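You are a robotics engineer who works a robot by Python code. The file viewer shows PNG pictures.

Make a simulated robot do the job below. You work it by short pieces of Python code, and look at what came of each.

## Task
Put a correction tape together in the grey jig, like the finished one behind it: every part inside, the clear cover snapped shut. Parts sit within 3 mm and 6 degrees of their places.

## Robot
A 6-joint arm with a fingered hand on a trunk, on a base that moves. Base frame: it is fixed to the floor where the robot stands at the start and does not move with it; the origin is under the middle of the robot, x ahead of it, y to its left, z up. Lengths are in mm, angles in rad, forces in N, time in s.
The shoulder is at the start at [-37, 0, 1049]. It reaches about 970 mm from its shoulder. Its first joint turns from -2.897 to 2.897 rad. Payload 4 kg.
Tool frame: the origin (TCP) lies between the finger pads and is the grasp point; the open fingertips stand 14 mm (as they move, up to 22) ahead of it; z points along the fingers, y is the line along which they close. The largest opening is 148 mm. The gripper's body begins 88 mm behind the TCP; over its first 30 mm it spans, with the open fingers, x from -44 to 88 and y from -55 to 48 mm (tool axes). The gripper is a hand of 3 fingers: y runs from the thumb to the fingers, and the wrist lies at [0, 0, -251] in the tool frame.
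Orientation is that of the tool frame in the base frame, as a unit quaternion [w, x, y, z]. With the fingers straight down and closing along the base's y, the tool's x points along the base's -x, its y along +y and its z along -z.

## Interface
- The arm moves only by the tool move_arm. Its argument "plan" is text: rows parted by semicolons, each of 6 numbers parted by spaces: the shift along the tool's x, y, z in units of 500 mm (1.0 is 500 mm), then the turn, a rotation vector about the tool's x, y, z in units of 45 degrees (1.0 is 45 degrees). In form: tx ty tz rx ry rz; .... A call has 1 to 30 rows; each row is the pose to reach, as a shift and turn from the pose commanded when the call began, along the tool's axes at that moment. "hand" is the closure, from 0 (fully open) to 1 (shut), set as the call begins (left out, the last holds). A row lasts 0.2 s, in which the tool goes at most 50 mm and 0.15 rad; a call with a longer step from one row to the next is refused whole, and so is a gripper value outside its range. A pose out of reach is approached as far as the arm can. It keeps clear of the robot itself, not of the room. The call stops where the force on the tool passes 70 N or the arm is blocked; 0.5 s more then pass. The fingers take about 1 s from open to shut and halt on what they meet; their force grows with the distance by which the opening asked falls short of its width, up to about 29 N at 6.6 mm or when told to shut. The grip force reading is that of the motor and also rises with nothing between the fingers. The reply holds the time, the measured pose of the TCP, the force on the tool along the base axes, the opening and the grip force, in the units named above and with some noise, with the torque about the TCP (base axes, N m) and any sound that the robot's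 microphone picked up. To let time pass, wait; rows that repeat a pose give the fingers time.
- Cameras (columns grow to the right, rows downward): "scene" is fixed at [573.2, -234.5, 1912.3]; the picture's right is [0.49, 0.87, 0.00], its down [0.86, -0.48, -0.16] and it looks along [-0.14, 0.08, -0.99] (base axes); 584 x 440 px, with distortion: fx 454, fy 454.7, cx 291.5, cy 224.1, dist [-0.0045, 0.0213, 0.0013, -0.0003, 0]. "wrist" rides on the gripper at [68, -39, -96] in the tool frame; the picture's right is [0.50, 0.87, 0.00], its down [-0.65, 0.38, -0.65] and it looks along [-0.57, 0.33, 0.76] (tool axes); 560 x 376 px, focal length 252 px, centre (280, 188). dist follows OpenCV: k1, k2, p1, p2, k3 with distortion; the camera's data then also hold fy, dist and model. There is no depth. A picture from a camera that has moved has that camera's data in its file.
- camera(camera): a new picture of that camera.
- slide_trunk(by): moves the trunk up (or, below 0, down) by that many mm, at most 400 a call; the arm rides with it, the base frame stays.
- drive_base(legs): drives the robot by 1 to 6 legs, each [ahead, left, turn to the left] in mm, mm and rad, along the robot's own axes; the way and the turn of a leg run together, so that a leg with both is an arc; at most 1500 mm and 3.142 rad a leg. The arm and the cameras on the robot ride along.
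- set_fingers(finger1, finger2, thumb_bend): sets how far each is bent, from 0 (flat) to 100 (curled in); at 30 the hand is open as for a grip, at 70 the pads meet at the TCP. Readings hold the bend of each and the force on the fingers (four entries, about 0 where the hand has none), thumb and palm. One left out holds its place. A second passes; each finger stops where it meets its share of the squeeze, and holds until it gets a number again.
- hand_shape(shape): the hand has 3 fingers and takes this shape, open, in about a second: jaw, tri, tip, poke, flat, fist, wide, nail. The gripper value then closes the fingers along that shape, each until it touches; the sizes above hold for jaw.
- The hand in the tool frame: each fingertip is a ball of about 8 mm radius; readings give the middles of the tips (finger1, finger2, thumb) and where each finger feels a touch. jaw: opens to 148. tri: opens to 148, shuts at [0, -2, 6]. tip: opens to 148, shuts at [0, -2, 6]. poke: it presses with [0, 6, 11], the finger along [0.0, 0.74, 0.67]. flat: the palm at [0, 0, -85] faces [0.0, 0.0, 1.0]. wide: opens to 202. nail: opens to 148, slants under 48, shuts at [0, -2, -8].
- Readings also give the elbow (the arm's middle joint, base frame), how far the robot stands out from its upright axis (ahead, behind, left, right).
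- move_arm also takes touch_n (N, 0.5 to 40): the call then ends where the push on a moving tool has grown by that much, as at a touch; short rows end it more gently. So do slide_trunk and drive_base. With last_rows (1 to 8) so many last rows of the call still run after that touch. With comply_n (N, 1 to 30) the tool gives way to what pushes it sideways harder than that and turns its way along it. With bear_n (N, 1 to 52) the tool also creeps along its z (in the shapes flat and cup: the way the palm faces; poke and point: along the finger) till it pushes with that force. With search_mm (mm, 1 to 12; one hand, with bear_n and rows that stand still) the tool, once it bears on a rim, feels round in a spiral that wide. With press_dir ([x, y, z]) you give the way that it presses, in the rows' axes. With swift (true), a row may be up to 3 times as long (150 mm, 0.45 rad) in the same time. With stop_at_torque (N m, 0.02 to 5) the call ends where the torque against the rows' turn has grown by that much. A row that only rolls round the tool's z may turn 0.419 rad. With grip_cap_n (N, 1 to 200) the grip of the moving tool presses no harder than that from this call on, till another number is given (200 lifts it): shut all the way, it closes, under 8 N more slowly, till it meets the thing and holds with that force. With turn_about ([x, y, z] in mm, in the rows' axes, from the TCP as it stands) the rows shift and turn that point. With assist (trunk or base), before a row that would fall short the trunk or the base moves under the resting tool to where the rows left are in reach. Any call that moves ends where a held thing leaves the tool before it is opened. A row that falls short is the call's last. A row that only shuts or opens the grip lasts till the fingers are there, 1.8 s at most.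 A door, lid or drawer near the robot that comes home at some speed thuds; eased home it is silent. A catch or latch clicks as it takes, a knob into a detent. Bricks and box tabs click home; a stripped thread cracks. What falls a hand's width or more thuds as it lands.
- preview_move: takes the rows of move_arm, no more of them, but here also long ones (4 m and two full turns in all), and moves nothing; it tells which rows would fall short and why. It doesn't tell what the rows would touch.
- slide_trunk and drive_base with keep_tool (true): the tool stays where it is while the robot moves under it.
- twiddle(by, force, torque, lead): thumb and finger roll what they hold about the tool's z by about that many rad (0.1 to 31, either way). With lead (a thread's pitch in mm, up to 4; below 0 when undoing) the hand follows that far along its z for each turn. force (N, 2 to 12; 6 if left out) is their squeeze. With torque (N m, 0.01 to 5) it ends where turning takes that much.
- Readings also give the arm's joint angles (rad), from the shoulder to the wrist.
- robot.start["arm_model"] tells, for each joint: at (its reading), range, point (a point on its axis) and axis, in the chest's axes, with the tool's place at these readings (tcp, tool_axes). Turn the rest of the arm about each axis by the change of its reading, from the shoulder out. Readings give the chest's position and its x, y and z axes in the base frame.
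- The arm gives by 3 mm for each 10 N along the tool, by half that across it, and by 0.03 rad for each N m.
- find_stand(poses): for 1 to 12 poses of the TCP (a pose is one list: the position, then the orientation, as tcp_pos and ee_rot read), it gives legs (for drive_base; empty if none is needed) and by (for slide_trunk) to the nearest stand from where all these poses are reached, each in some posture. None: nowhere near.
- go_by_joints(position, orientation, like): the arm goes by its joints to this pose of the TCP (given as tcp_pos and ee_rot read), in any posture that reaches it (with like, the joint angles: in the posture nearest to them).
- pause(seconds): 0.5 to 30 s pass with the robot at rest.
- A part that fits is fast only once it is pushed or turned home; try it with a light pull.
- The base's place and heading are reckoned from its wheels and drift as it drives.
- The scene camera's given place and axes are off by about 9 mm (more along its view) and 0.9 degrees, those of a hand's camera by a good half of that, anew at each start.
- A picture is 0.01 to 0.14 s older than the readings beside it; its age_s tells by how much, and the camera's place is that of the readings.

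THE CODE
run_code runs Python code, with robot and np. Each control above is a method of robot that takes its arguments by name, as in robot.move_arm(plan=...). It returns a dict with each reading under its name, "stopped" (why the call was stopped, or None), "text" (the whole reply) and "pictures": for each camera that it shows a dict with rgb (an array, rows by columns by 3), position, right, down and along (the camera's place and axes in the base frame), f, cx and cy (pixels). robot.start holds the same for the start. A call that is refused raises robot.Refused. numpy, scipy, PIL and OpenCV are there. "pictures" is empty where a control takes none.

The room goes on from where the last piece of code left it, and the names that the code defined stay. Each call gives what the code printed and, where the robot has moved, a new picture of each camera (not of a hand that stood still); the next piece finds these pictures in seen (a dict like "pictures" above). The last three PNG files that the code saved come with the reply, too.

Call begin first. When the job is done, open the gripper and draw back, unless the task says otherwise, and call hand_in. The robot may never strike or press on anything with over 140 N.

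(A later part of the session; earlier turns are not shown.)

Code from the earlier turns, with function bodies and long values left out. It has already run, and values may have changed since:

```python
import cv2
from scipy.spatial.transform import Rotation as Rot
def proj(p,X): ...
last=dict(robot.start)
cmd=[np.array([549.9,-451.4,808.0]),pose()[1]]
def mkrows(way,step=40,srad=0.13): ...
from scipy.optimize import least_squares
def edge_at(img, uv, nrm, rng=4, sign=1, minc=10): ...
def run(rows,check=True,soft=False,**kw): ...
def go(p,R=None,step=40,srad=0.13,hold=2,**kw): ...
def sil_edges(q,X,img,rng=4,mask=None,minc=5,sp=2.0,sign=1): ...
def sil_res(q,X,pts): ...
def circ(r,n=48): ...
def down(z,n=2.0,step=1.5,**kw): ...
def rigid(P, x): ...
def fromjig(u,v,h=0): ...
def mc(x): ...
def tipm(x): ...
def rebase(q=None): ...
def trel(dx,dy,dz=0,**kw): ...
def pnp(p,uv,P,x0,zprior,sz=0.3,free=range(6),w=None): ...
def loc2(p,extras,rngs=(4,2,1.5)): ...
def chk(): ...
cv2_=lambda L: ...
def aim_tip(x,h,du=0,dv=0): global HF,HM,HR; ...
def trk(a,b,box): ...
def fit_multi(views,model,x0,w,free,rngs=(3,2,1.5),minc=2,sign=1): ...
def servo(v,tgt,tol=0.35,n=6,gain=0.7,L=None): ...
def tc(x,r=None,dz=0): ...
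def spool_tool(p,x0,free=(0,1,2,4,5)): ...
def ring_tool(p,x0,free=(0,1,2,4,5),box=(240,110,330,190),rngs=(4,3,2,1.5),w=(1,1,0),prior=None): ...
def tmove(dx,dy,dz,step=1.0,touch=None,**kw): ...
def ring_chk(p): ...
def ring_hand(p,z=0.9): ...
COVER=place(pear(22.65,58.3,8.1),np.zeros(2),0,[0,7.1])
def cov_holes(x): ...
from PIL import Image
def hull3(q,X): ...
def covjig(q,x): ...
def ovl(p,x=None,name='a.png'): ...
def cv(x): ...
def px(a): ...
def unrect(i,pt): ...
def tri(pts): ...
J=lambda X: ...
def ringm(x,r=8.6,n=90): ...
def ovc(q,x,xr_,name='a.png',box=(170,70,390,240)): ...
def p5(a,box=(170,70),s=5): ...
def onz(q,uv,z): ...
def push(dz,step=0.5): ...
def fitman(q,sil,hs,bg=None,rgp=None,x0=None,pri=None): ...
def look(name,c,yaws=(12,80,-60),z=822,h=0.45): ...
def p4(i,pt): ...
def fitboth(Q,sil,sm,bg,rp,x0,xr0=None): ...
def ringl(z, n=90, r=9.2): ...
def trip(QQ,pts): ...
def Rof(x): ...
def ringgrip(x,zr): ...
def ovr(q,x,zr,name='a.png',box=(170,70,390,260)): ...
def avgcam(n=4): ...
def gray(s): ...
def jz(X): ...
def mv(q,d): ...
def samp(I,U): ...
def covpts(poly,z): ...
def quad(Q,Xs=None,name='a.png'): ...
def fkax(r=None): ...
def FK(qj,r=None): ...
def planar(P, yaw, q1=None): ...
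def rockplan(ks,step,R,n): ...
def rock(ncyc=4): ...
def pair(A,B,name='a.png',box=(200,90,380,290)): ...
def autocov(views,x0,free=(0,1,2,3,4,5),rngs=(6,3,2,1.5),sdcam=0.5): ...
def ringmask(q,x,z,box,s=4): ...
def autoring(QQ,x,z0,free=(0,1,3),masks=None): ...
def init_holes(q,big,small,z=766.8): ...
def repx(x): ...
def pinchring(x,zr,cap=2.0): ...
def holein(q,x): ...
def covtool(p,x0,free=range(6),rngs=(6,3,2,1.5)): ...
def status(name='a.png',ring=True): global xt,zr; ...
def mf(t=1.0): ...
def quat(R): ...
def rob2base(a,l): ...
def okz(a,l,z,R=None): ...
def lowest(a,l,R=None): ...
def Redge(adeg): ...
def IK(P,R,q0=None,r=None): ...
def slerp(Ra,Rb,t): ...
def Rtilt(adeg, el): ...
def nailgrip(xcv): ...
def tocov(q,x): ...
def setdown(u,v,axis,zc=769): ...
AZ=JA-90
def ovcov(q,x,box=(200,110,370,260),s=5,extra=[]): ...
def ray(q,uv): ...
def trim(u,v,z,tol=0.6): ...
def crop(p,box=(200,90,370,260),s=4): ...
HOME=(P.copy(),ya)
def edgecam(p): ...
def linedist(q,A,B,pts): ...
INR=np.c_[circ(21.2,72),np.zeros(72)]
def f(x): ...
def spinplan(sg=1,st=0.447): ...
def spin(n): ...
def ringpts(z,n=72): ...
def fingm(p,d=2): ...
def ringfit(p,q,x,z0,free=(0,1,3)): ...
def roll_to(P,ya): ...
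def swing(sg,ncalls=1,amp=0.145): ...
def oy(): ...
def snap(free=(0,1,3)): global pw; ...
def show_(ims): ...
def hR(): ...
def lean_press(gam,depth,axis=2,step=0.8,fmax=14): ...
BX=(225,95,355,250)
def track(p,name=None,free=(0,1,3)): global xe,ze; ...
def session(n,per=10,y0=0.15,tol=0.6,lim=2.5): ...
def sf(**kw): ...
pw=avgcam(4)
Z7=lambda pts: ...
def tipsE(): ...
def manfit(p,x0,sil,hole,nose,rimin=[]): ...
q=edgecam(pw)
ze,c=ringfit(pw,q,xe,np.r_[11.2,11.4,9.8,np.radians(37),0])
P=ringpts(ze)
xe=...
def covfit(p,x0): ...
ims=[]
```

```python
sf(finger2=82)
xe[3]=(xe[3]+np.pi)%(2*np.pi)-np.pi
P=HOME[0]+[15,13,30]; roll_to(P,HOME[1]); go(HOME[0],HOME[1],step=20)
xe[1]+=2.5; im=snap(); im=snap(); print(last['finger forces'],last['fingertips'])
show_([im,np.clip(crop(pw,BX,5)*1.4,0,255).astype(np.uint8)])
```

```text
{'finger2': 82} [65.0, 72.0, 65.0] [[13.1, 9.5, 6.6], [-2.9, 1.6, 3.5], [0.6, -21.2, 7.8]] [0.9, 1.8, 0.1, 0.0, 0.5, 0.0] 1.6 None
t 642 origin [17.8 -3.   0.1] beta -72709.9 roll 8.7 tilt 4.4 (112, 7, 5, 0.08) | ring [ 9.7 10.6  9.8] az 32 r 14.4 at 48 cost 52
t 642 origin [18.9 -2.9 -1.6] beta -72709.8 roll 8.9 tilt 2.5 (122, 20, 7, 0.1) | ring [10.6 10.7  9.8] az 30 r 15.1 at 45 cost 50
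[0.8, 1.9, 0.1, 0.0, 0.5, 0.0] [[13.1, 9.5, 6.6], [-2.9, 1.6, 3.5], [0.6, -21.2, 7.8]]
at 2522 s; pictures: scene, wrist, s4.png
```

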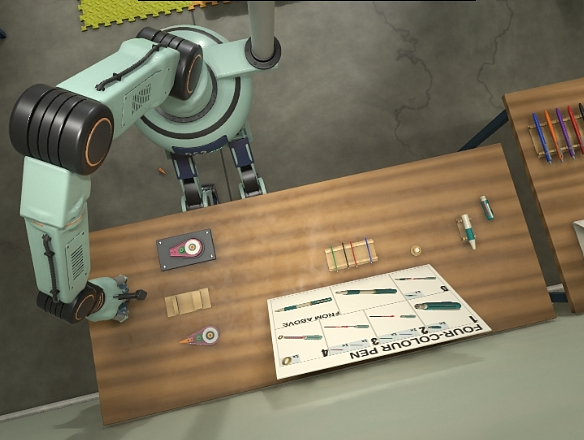

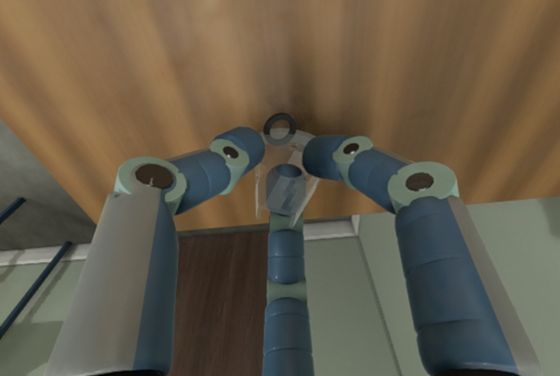

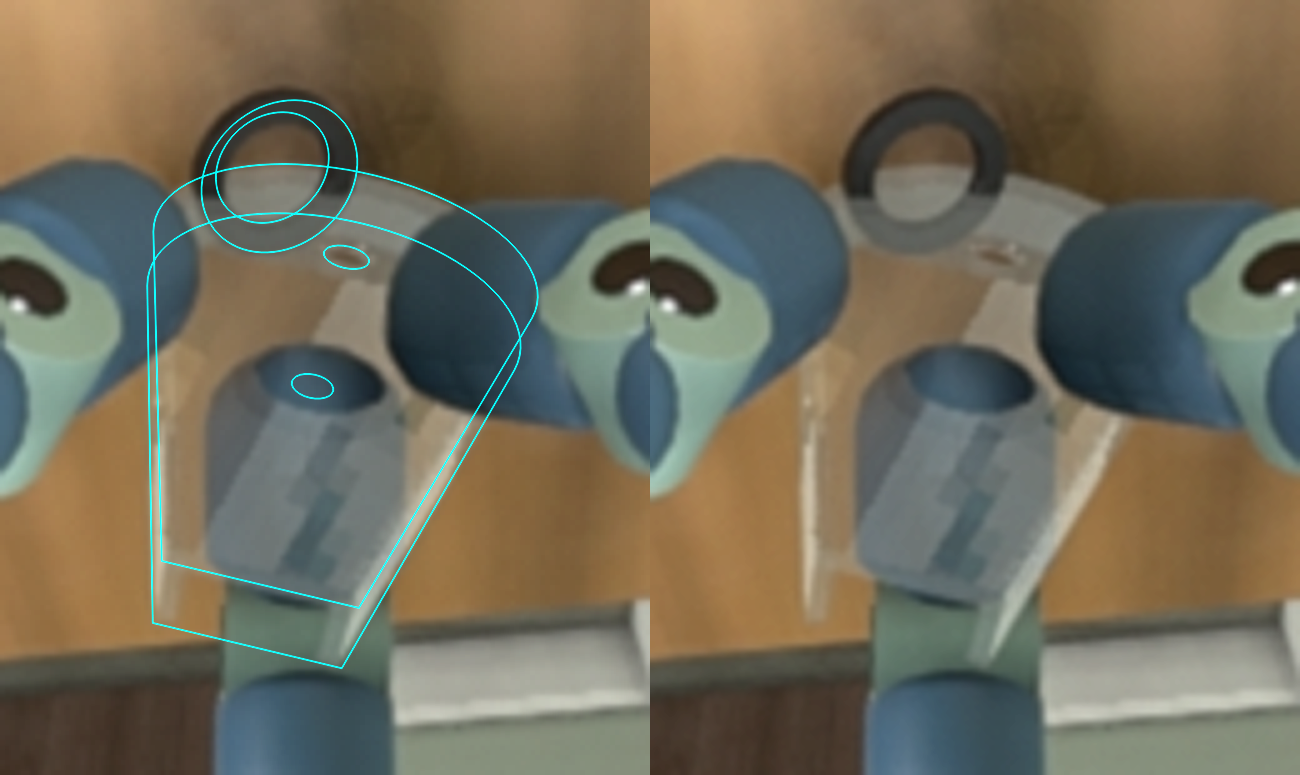

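```python
def covfit(p,x0):
    q=edgecam(p); x=np.array(x0,float); x[3]=(x[3]+np.pi)%(2*np.pi)-np.pi; im=p['rgbf']; S=100*(im[...,0]-im[...,2])/(im.sum(2)+10); Lg=im[...,0]; T=np.array(p['tips'])@Redge(0).T
    M=fingm(p,2)|cv2.dilate((im[...,0]<48).astype(np.uint8),np.ones((5,5),np.uint8)); sc=np.array([1,1,1,.03,.03,.03])
    for rng in (4,3,2,1.5):
        E=sil_edges(q,rigid(COVER,x),S,rng,M,1.0,1.0,1)
        Eh=sil_edges(q,rigid(np.c_[circ(2.4,24),np.full(24,6.5)],x),-S,rng,M,0.7,1.0,1)
        N=rigid(np.c_[np.full(9,-58.3),np.linspace(-4,4,9),np.full(9,6.7)],x); U=proj(q,N); d=U[-1]-U[0]; n=np.array([-d[1],d[0]])/np.linalg.norm(d); n*=np.sign(n[1])
        o=edge_at(-Lg,U,np.tile(n,(9,1)),rng,1,1.5); En=(U+o[:,None]*n)[~np.isnan(o)]; xs=x.copy()
        def f(y):
            x=xs+y*sc
            N=rigid(np.array([[-58.3,8.1,6.7],[-58.3,-8.1,6.7]]),x); H=rigid(np.c_[circ(2.4,24),np.full(24,6.5)],x)
            Rm=(Rot.from_rotvec([x[4],x[5],0])*Rot.from_rotvec([0,0,x[3]])).as_matrix(); h=(T-x[:3])@Rm[:,2]-6.5
            return np.r_[sil_res(q,rigid(COVER,x),E)/.4,sil_res(q,H,Eh)/0.8,linedist(q,N[0],N[1],En)/.4,[((h[0]+h[2])/2-7.0)/1.0]*3,[(h[0]-h[2])/2]*2,y*0.1]
        s=least_squares(f,np.zeros(6),loss='cauchy',bounds=(-6,6)); x=xs+s.x*sc
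    return x,q,(len(E),len(Eh),len(En),round(float(np.median(np.abs(s.fun))*.4),2))
sf(finger1=68,thumb_bend=67.5); sf(finger1=68,thumb_bend=67.5)
im=snap(); show_([im,np.clip(crop(pw,BX,5)*1.4,0,255).astype(np.uint8)])
```

```text
{'finger1': 68, 'thumb_bend': 67.5} [66.0, 72.0, 68.0] [[12.5, 6.0, 6.6], [-2.6, 4.2, 4.1], [-0.1, -9.0, 3.9]] [1.4, 4.5, 0.0, 0.0, 2.7, 0.0] 4.5 None
{'finger1': 68, 'thumb_bend': 67.5} [68.0, 72.0, 67.0] [[10.8, 5.7, 6.7], [-4.3, 1.7, 3.7], [0.2, -15.9, 7.2]] [2.5, 4.3, 0.0, 0.0, 1.4, 0.0] 4.3 None
t 642 origin [15.2 -2.7  3.1] beta 9.8 roll 5.6 tilt 4.4 (119, 0, 0, 0.09) | ring [ 7.1 10.3  9.8] az 36 r 12.5 at 55 cost 39
at 2524 s; pictures: scene, wrist, s5.png
```

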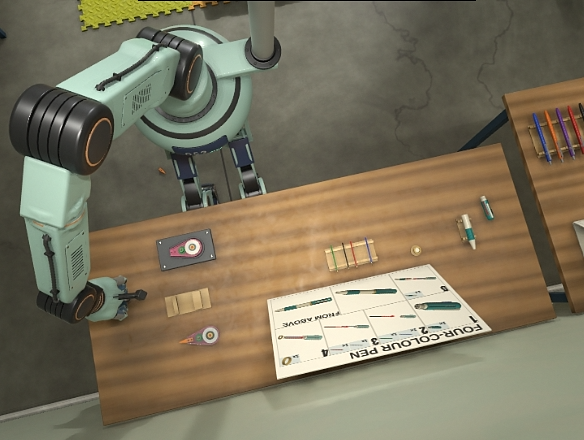

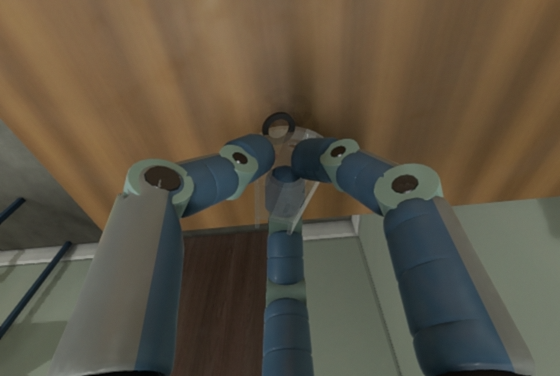

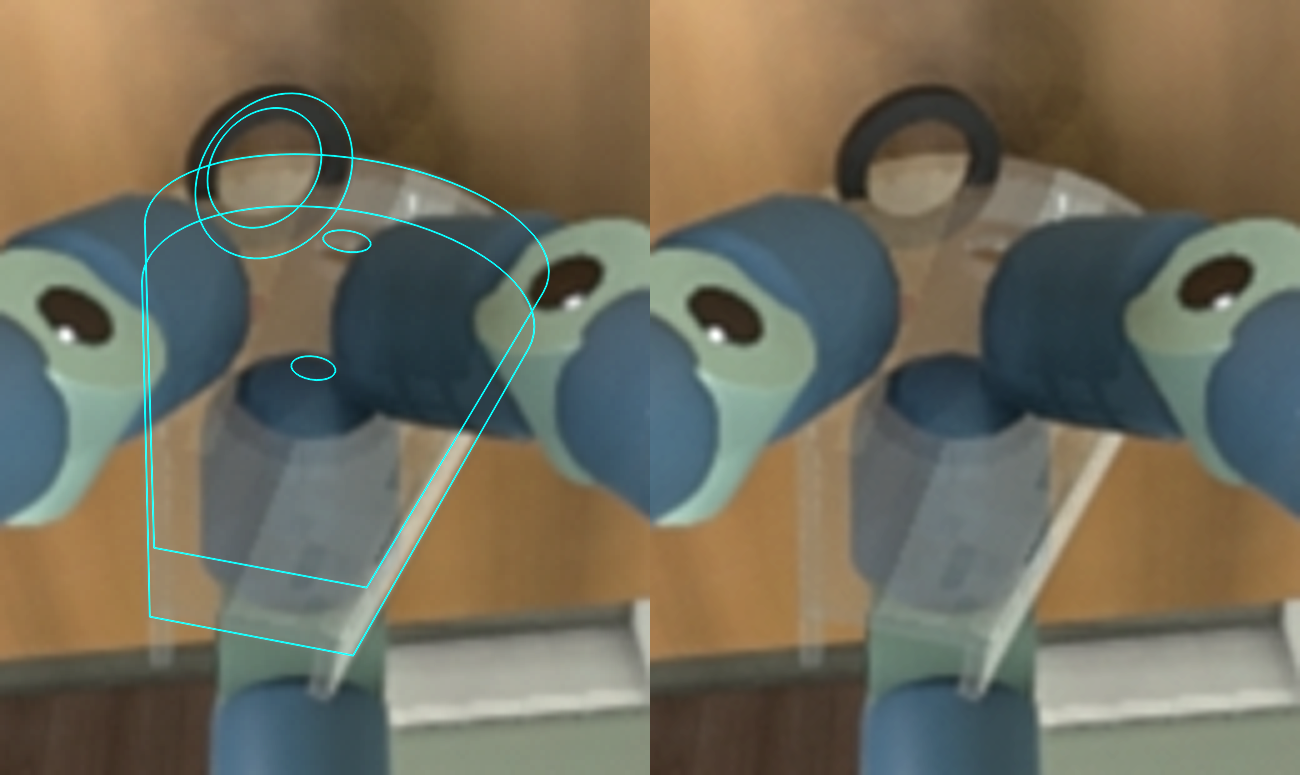

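```python
xe=np.array([32.5,-5.2,-7.5,np.radians(-10),np.radians(4),np.radians(-1)])
go(HOME[0]+[0,0,4],HOME[1]); roll_to(HOME[0]+[0,0,4],-137)
Rl=Rtilt(AZ,45); Hl=Rl@Redge(0).T; X=rigid(COVER,xe)@Hl.T; low=X[np.argmin(X[:,2])]; print(low)
P=fromjig(-190,-40); P[2]=828; go(P,step=15); go(P,Rl,srad=0.08)
P[2]=760.4-low[2]+3; go(P,step=4); down(P[2]-5,0.9,0.6)
ims=[crop(avgcam(2),BX,4)]
for b in (68,64):
    sf(finger2=b); ims.append(crop(avgcam(2),BX,4))
show_([np.clip(i*1.4,0,255).astype(np.uint8) for i in ims])
```

```text
[ 30.53 -16.08 -44.06]
down: [317.5, -577.8, 803.1] [0.6, 0.0, 0.7] None
{'finger2': 68} [67.0, 69.0, 67.0] [[11.3, 5.9, 5.5], [-8.9, 4.5, 4.5], [0.3, -12.7, 6.1]] [0.0, 0.1, 0.0, 0.0, 0.0, 0.1] 0.1 None
{'finger2': 64} [67.0, 65.0, 67.0] [[11.3, 5.9, 5.5], [-14.9, 9.9, 6.5], [0.3, -12.7, 6.1]] [0.0, 0.0, 0.0, 0.0, 0.1, 0.1] 0.1 None
at 2539 s; pictures: scene, wrist, s6.png
```

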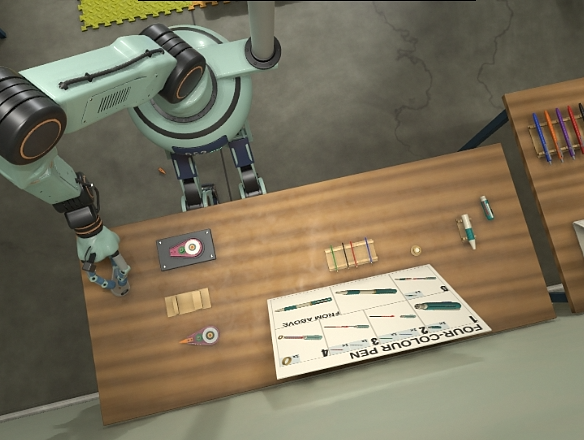

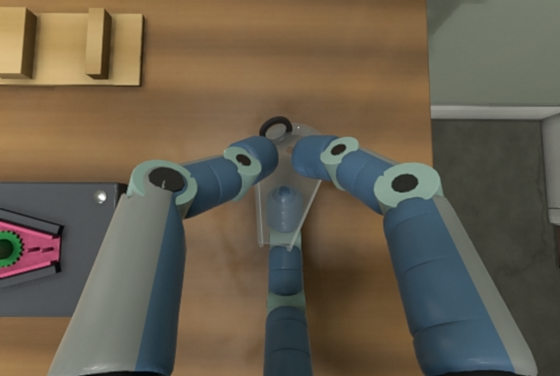

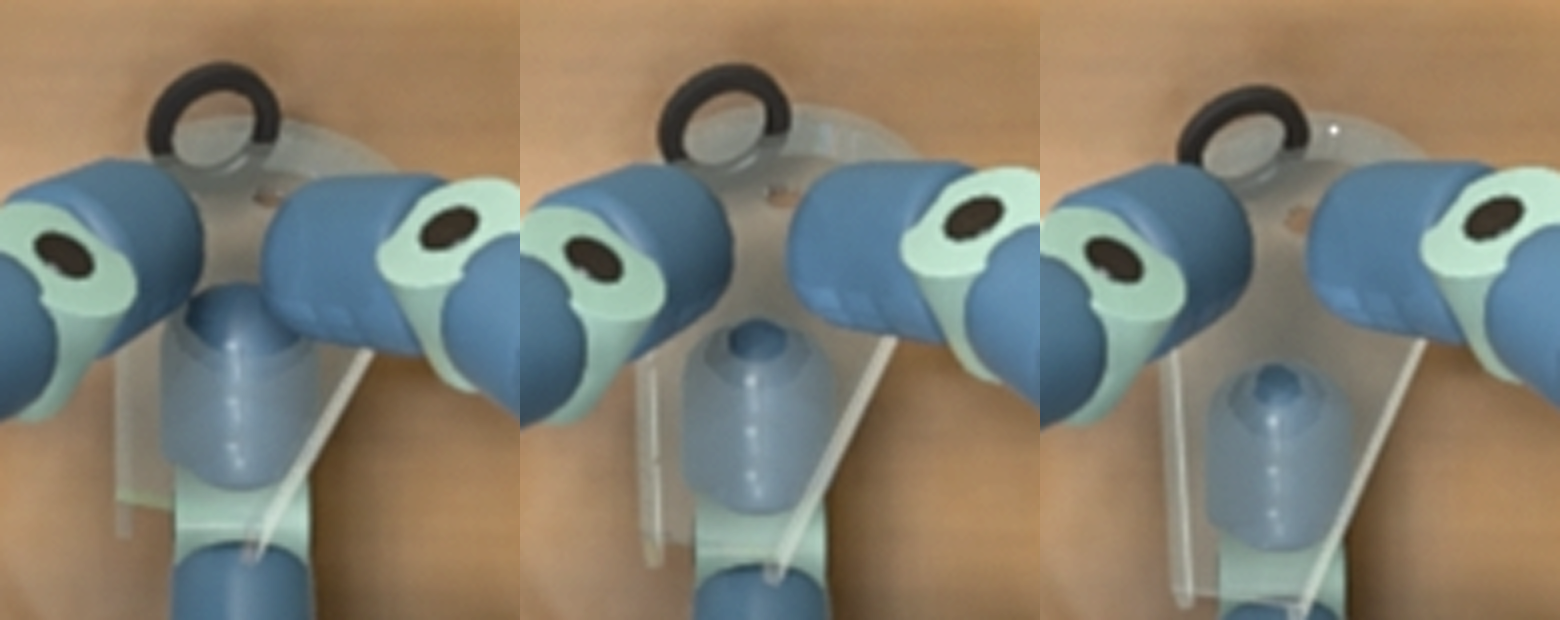

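```python
sf(finger2=69)
C=cmd[0]+np.array([30.5,-16,-44])*[1,1,0]; C[2]=760.4; P0,R0=cmd[0].copy(),cmd[1].copy()
axr=np.array([-np.sin(np.radians(AZ)),np.cos(np.radians(AZ)),0])
way=[]
for d in np.linspace(0,22,9)[1:]:
    Q=Rot.from_rotvec(axr*np.radians(d)).as_matrix(); way.append((C+Q@(P0-C),Q@R0))
rows=mkrows(way,3,0.03); run(rows+rows[-1:]*2)
ims=[crop(avgcam(2),BX,4)]
for k in range(2):
    p=cmd[0]+cmd[1][:,2]*5; rows=mkrows([(p,cmd[1])],0.8); r=run(rows+rows[-1:]*2,soft=True,touch_n=4); print(r['tcp_pos'],r['ft_force'],r['finger forces'],r['stopped']); ims.append(crop(avgcam(2),BX,4))
show_([np.clip(i*1.4,0,255).astype(np.uint8) for i in ims])
```

```text
{'finger2': 69} [67.0, 68.0, 67.0] [[11.3, 5.9, 5.5], [-10.4, 5.2, 5.6], [0.3, -12.7, 6.1]] [0.1, 0.0, 0.0, 0.0, 0.1, 0.0] 0.1 None
[337.2, -585.3, 809.4] [-0.6, 0.1, -0.4] [0.1, 0.4, 0.0, 0.0, 0.1, 0.0] None
[339.3, -585.4, 805.2] [0.0, -0.4, 1.0] [0.9, 1.2, 0.0, 0.0, 0.6, 0.0] None
at 2549 s; pictures: scene, wrist, s0.png
```

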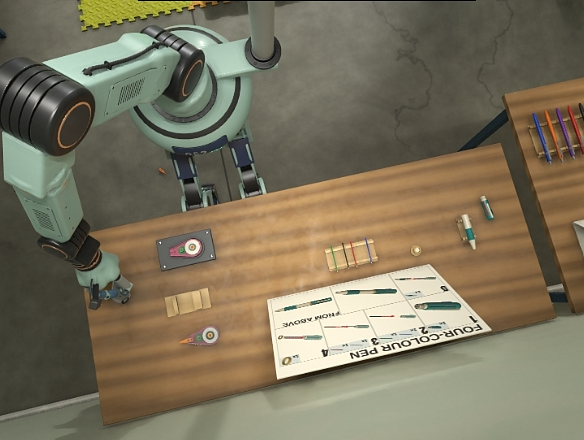

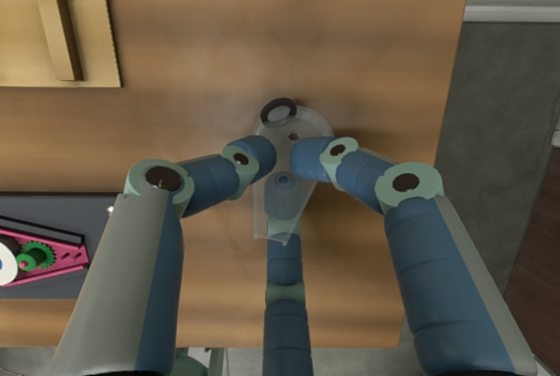

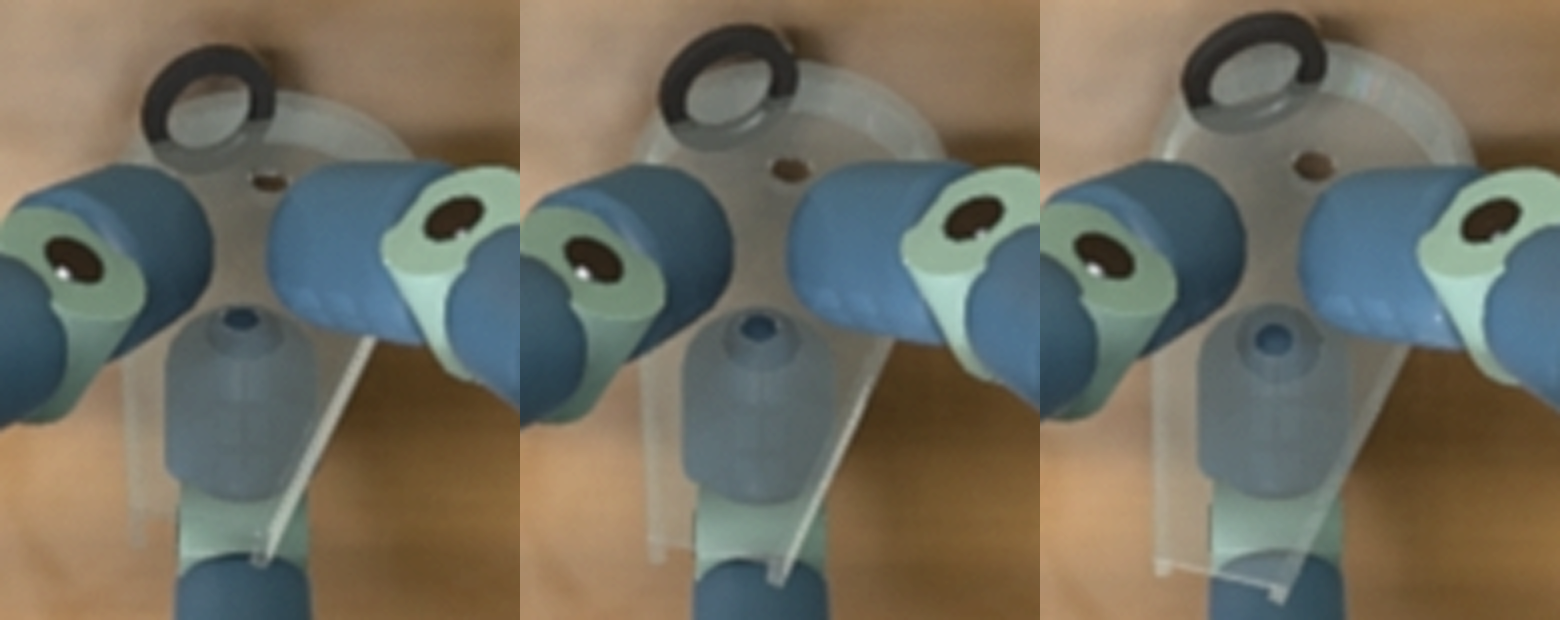

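```python
p=cmd[0]-cmd[1][:,2]*12; go(p,step=1.5)
sf(finger2=78)
p=cmd[0].copy(); p[2]=824; go(p,step=2)
go(p,Rtilt(AZ,105),srad=0.06); print(last['joint angles'],last['finger forces'])
pw=avgcam(3)
xe=np.array([33.5,-5.2,-9,np.radians(-10),np.radians(3),np.radians(-2)])
im=snap(); im=snap(); show_([im,np.clip(crop(pw,BX,5)*1.4,0,255).astype(np.uint8)])
```

```text
Traceback (most recent call last):
  File "code225", line 1, in <module>
    p=cmd[0]-cmd[1][:,2]*12; go(p,step=1.5)
                             ~~^^^^^^^^^^^^
  File "code26", line 36, in go
    r=run((rows+[rows[-1]]*hold)[:30],**kw)
  File "code26", line 18, in run
    raise Halt(r['text'])
Halt: time_s: 2550.8
tcp_pos: [337.0, -584.7, 809.6]
ee_rot: [-0.026, 0.899, -0.389, 0.198]
ft_force: [0.2, 0.6, 0.2]
torque: [0.02, 0.0, -0.03]
gripper_width: 7.3
gripper_force: 0.4
shape: fingers
bend: [68.0, 68.0, 67.0]
finger forces: [0.2, 0.2, 0.0, 0.0, 0.1, 0.0]
fingertips: [[9.9, 6.1, 5.5], [-9.0, 5.8, 6.4], [0.7, -13.1, 6.2]]
joint angles: [0.724, 0.428, 0.0, 2.196, 1.414, 0.382, 0.054]
elbow: [181.5, -398.5, 1342.2]
joints allow a turn about the tool's z of: [2.967, -2.967]
trunk travel left (down, up): [-201.0, 116.0]
robot x, y, heading: [67.0, -231.1, -0.292]
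stands out: [414.0, 309.0, 356.0, 319.0]
chest position: [3.8, -211.5, 1055.5]
chest axes: [[0.9419, -0.2845, -0.1787], [0.2892, 0.9573, 0.0], [0.171, -0.0517, 0.9839]]
stops so far: 1, the hardest at 78 N
stopped in row 5: the held thing left the tool; the commanded pose is now the measured one
at 2551 s; pictures: scene, wrist
```

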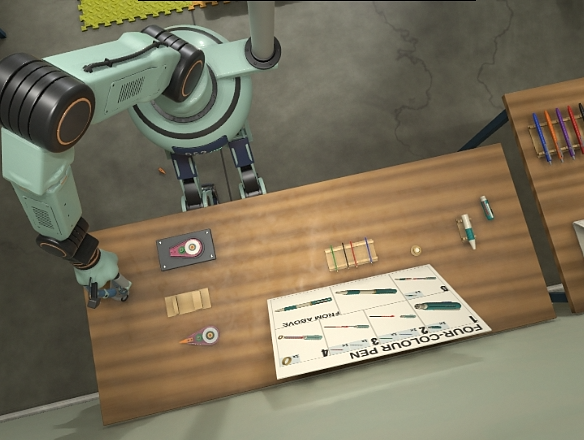

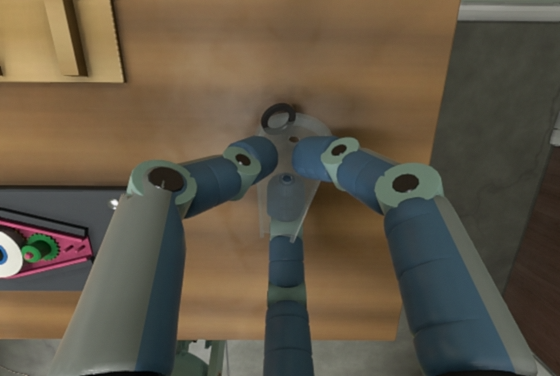

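```python
p=cmd[0]-cmd[1][:,2]*6; go(p,step=1.5,soft=True)
sf(finger2=78)
p=cmd[0].copy(); p[2]=822; go(p,step=2)
go(p,Rtilt(AZ,105),srad=0.06); print(last['joint angles'],last['finger forces'])
xe=np.array([33.5,-5.2,-9,np.radians(-10),np.radians(3),np.radians(-2)])
im=snap(); im=snap(); show_([im,np.clip(crop(pw,BX,5)*1.4,0,255).astype(np.uint8)])
```

```text
{'finger2': 78} [68.0, 71.0, 66.0] [[9.9, 6.1, 5.5], [-6.5, 3.7, 4.1], [-0.2, -14.3, 5.9]] [2.3, 4.2, 0.0, 0.0, 1.6, 0.0] 4.3 None
[0.525, 0.569, 0.0, 1.723, -0.051, 0.92, 1.6] [2.3, 4.3, 0.1, 0.1, 1.5, 0.1]
t 642 origin [19.  -2.2 -1.6] beta 9.8 roll 4.0 tilt -4.7 (119, 15, 2, 0.16) | ring [11.3 11.2  9.8] az 28 r 15.9 at 45 cost 60
t 642 origin [19.2 -2.5 -1.4] beta 10.2 roll 4.8 tilt -4.3 (125, 13, 1, 0.15) | ring [10.7 11.7  9.8] az 29 r 15.9 at 48 cost 53
at 2559 s; pictures: scene, wrist, s1.png
```

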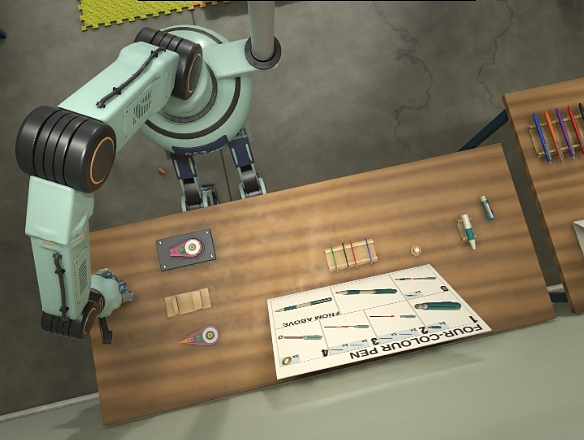

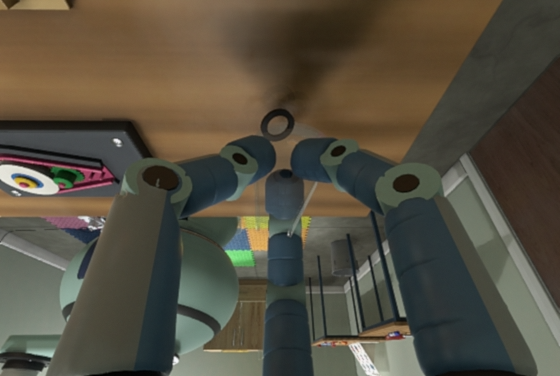

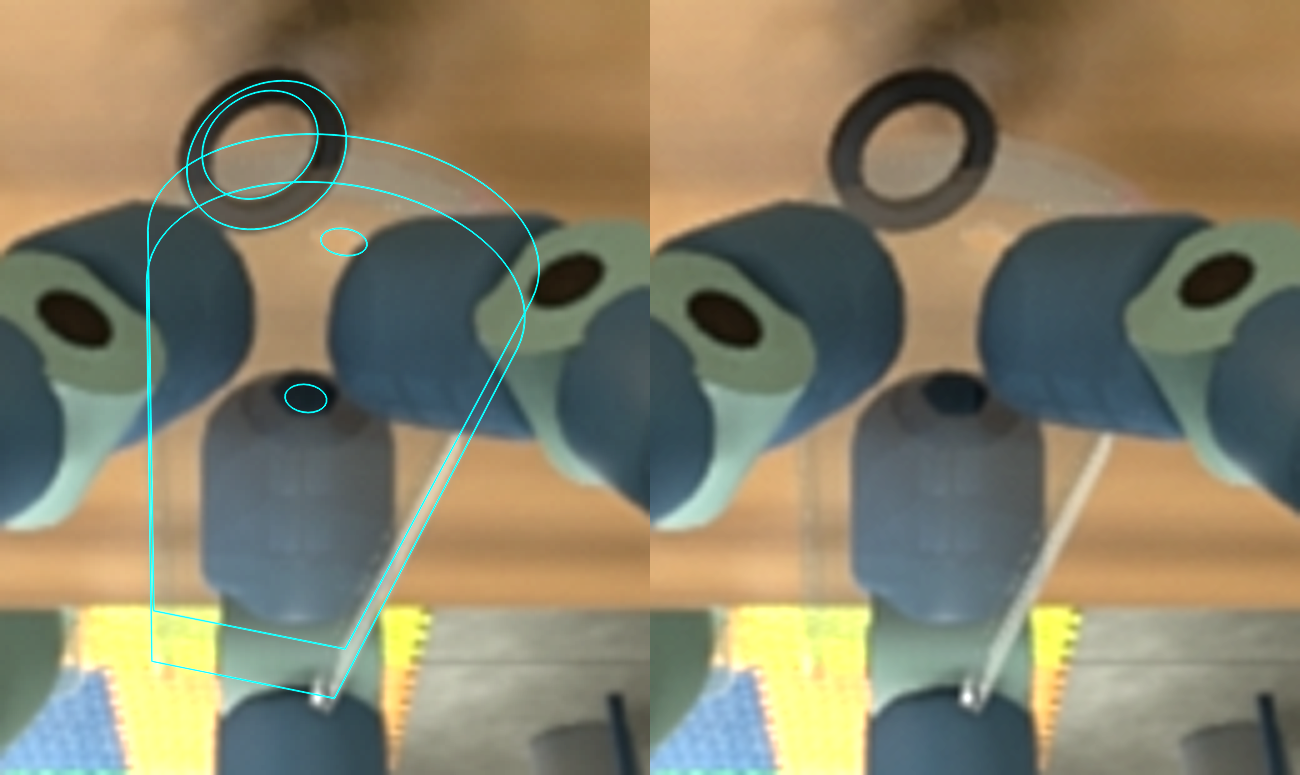

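```python
def lowpt():
    X=np.vstack([rigid(COVER,xe),rigid(ringpts(ze).reshape(-1,3),xe)])@hR().T; return X[np.argmin(X[:,2])]
low=lowpt(); p=cmd[0].copy(); p[2]=760.4-low[2]+2; print(p,low); go(p,step=2); down(p[2]-4,0.9,0.6)
ims=[crop(avgcam(2),BX,4)]
sf(finger2=67.5); ims.append(crop(avgcam(2),BX,4))
p=cmd[0]+cmd[1][:,2]*8; rows=mkrows([(p,cmd[1])],0.8); r=run(rows+rows[-1:]*2,soft=True,touch_n=4); print(r['tcp_pos'],r['ft_force'],r['finger forces'],r['stopped']); ims.append(crop(avgcam(2),BX,4))
show_([np.clip(i*1.4,0,255).astype(np.uint8) for i in ims])
```

```text
[ 334.74 -584.06  816.46] [-12.61  -1.27 -54.06]
down: [334.2, -584.4, 812.7] [0.9, 0.3, 0.8] stopped in row 7: the force on the tool changed by as much as was asked; the commanded pose now lies on the row's line, as far along as the tool got
{'finger2': 67.5} [68.0, 67.0, 67.0] [[9.4, 5.9, 6.1], [-12.3, 6.8, 5.3], [-0.3, -13.0, 5.9]] [0.0, 0.0, 0.0, 0.0, 0.1, 0.0] 0.1 None
[331.2, -583.5, 805.7] [0.2, 0.0, 0.9] [0.1, 0.0, 0.1, 0.0, 0.1, 0.0] None
at 2567 s; pictures: scene, wrist, s2.png
```

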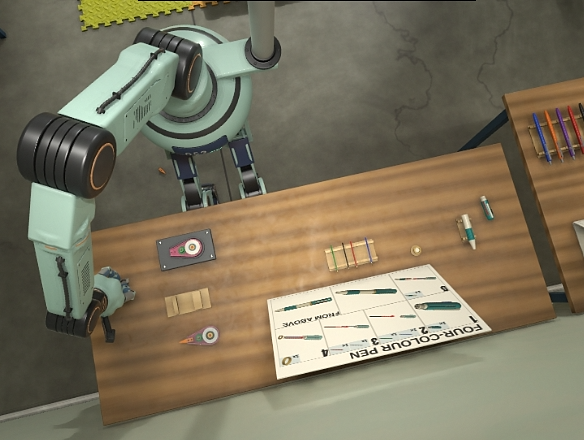

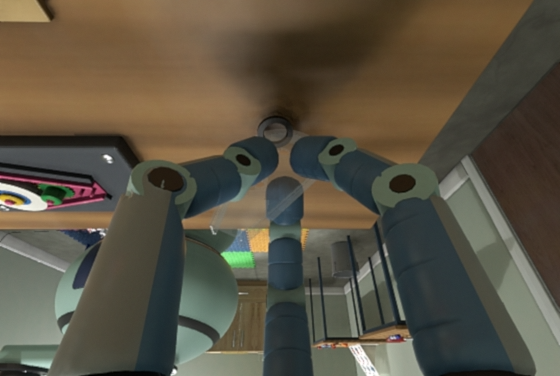

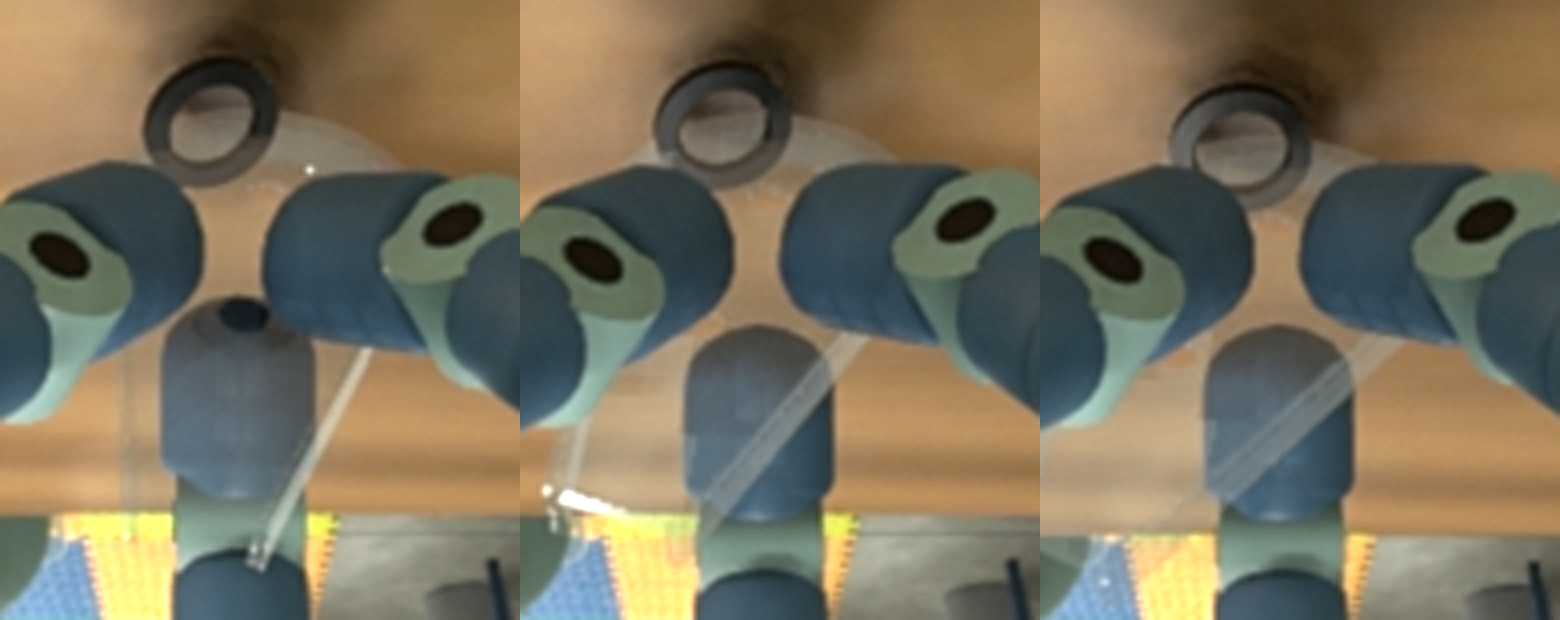

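```python
BX=(205,95,365,255); ims=[]
for k in range(2):
    p=cmd[0]-hR()[:,1]*6; rows=mkrows([(p,cmd[1])],0.8); r=run(rows+rows[-1:]*2,soft=True); ims.append(crop(avgcam(2),BX,4))
show_([np.clip(i*1.4,0,255).astype(np.uint8) for i in ims])
```

```text
at 2572 s; pictures: scene, wrist, s3.png
```

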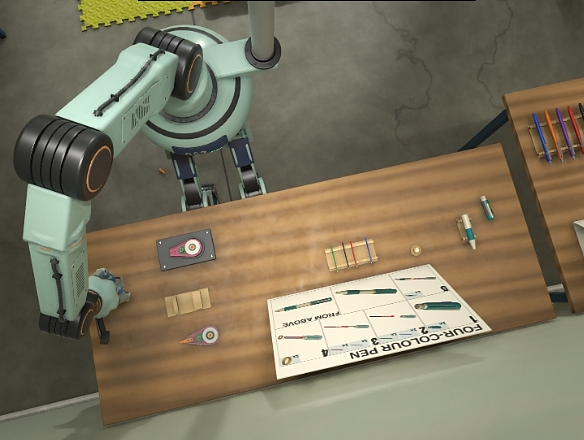

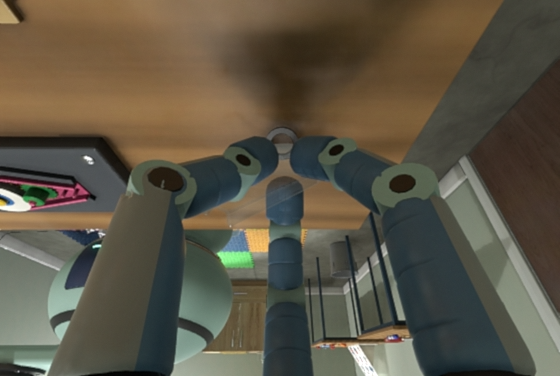

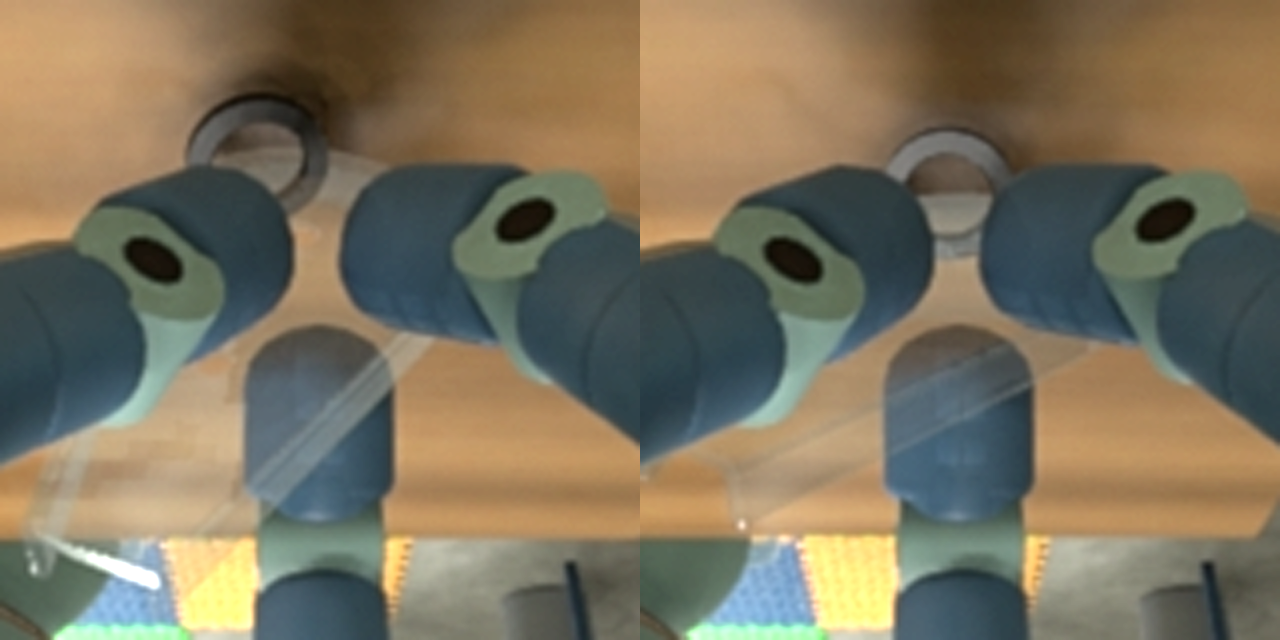

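```python
sf(finger2=78); ims=[crop(avgcam(2),BX,4)]
p=cmd[0].copy(); p[2]+=6; go(p,step=1.5,soft=True); print(last['finger forces']); ims.append(crop(avgcam(2),BX,4))
show_([np.clip(i*1.4,0,255).astype(np.uint8) for i in ims])
```

```text
{'finger2': 78} [67.0, 71.0, 68.0] [[11.3, 7.1, 6.5], [-7.3, 5.0, 4.2], [-1.0, -14.4, 7.2]] [2.2, 3.5, 0.1, 0.0, 1.0, 0.1] 3.3 None
[2.4, 3.6, 0.1, 0.1, 0.9, 0.1]
at 2576 s; pictures: scene, wrist, s4.png
```

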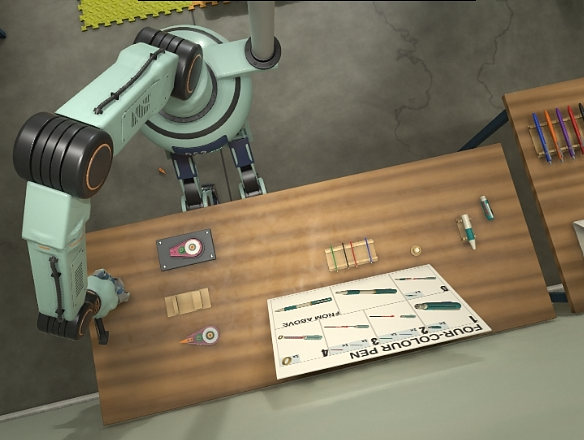

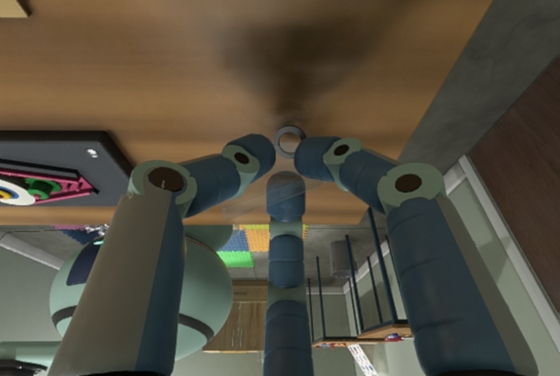

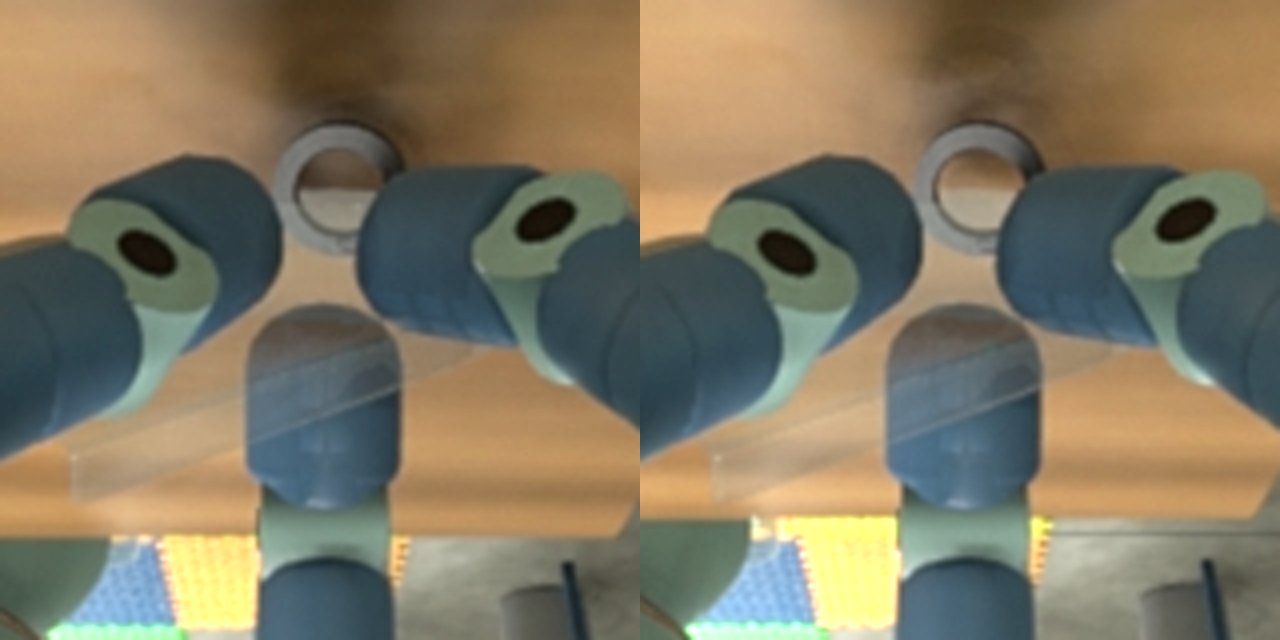

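```python
p=cmd[0].copy(); p[2]=816; go(p,step=2,soft=True); go(p,Rtilt(AZ,90),srad=0.06)
HOME[0][2]=816; go(HOME[0],step=8); roll_to(HOME[0],HOME[1]); print(last['finger forces'],last['joint angles'])
pw=avgcam(5); Image.fromarray(np.clip(crop(pw,(205,100,365,240),7)*1.5,0,255).astype(np.uint8)).save('c1.png')
```

```text
[2.4, 3.6, 0.1, 0.0, 0.9, 0.1] [0.548, 0.506, 0.0, 1.843, 0.152, 0.642, -0.003]
at 2583 s; pictures: scene, wrist, c1.png
```

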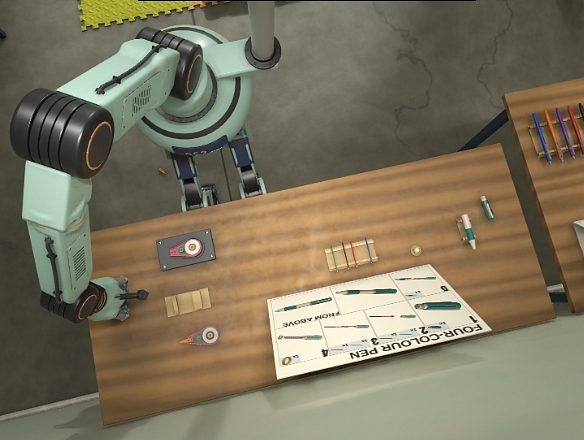

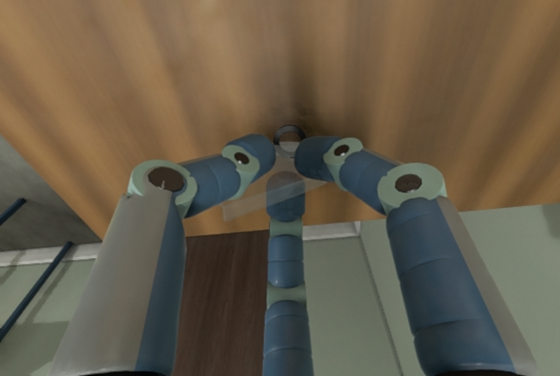

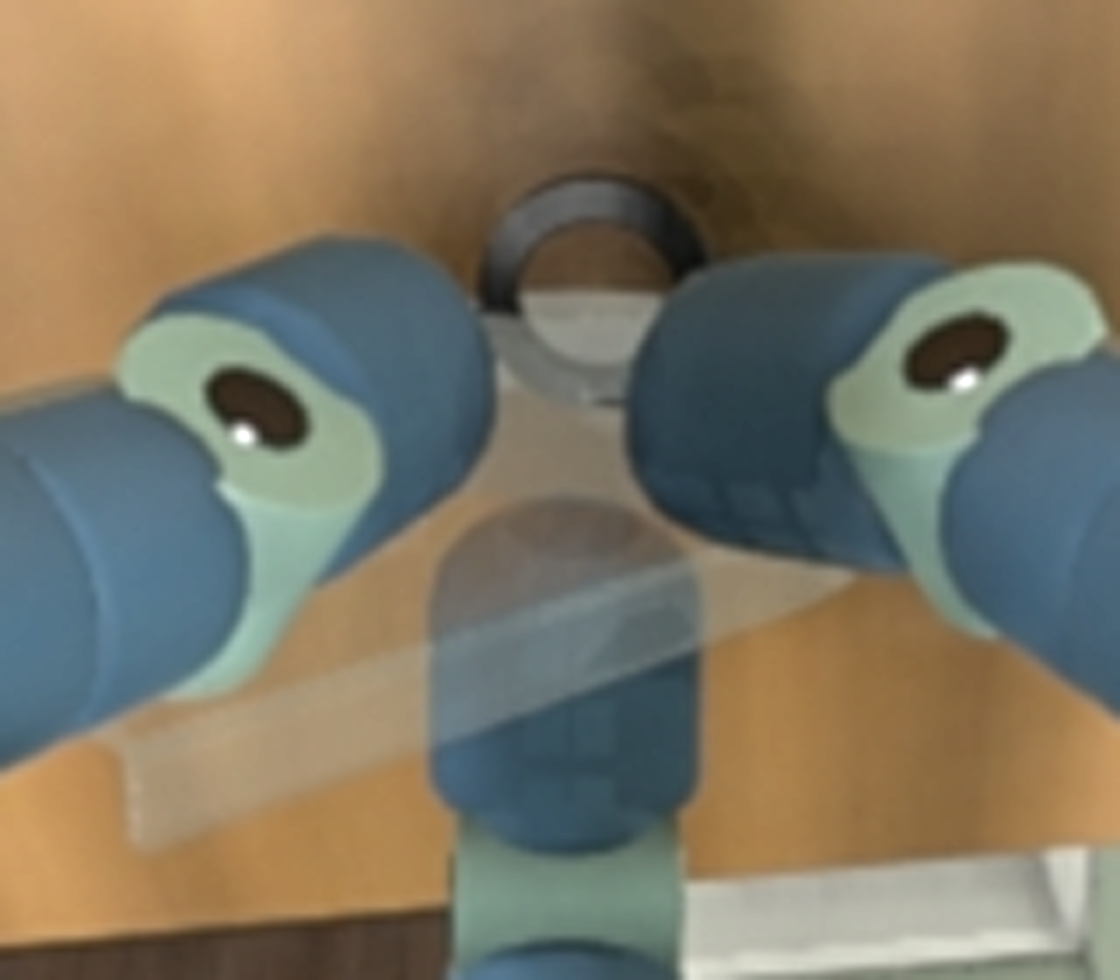

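```python
Z7=lambda pts:np.array(pts,float)/7+[205-0.43,100-0.43]
q=edgecam(pw); T=tipsE()
sil=Z7([(530,290),(650,293),(300,792),(560,700),(800,605),(855,575)]); top=Z7([(300,682),(440,632),(680,555)]); cor=Z7([(122,738),(138,858)]); hol=Z7([(612,402)])
def f(x):
    W=rigid(np.array([[-58.3,-8.1,7.1],[-5.5,-22.0,7.1]]),x); Rm=(Rot.from_rotvec([x[4],x[5],0])*Rot.from_rotvec([0,0,x[3]])).as_matrix(); h=(T-x[:3])@Rm[:,2]-6.5
    return np.r_[sil_res(q,rigid(COVER,x),sil),linedist(q,W[0],W[1],top),(proj(q,rigid(np.array([[-58.3,-8.1,7.1],[-58.3,-8.1,0]]),x))-cor).ravel(),(proj(q,rigid(np.array([[0,0,6.5]]),x))-hol).ravel()*.5,(h[[0,2]]-8)/2]
s=least_squares(f,np.array([25,-8,-12,np.radians(-45),0.05,0.3])); xe=s.x; print(s.fun.round(1)); print(xe[:3].round(1),np.degrees(xe[3:]).round(1),oy().round(1))
def tipsC():
    Rm=(Rot.from_rotvec([xe[4],xe[5],0])*Rot.from_rotvec([0,0,xe[3]])).as_matrix(); return ((tipsE()-xe[:3])@Rm).round(1)
print(tipsC()); P=ringpts(np.r_[10.7,11.4,9.8,np.radians(36),0])
Image.fromarray(np.clip(ovcov(q,xe,(205,100,365,240),7,[rigid(P[:,k],xe) for k in (1,3)])*1.4,0,255).astype(np.uint8)).save('c2.png')
```

```text
[ 0.4  0.5  0.5  1.3  0.6 -0.   0.6  1.   0.4  0.6  1.  -0.7 -1.   0.7 -0.1 -1.1 -1.2]
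[20.5 -4.4 -8.3] [-38.1   3.3  10.3] [10.9  3.7 -0.5]
[[ -8.9 -15.4  12.2]
 [-15.6  -5.9  -3.2]
 [-23.3   4.1  12.1]]
at 2583 s; pictures: c2.png
```

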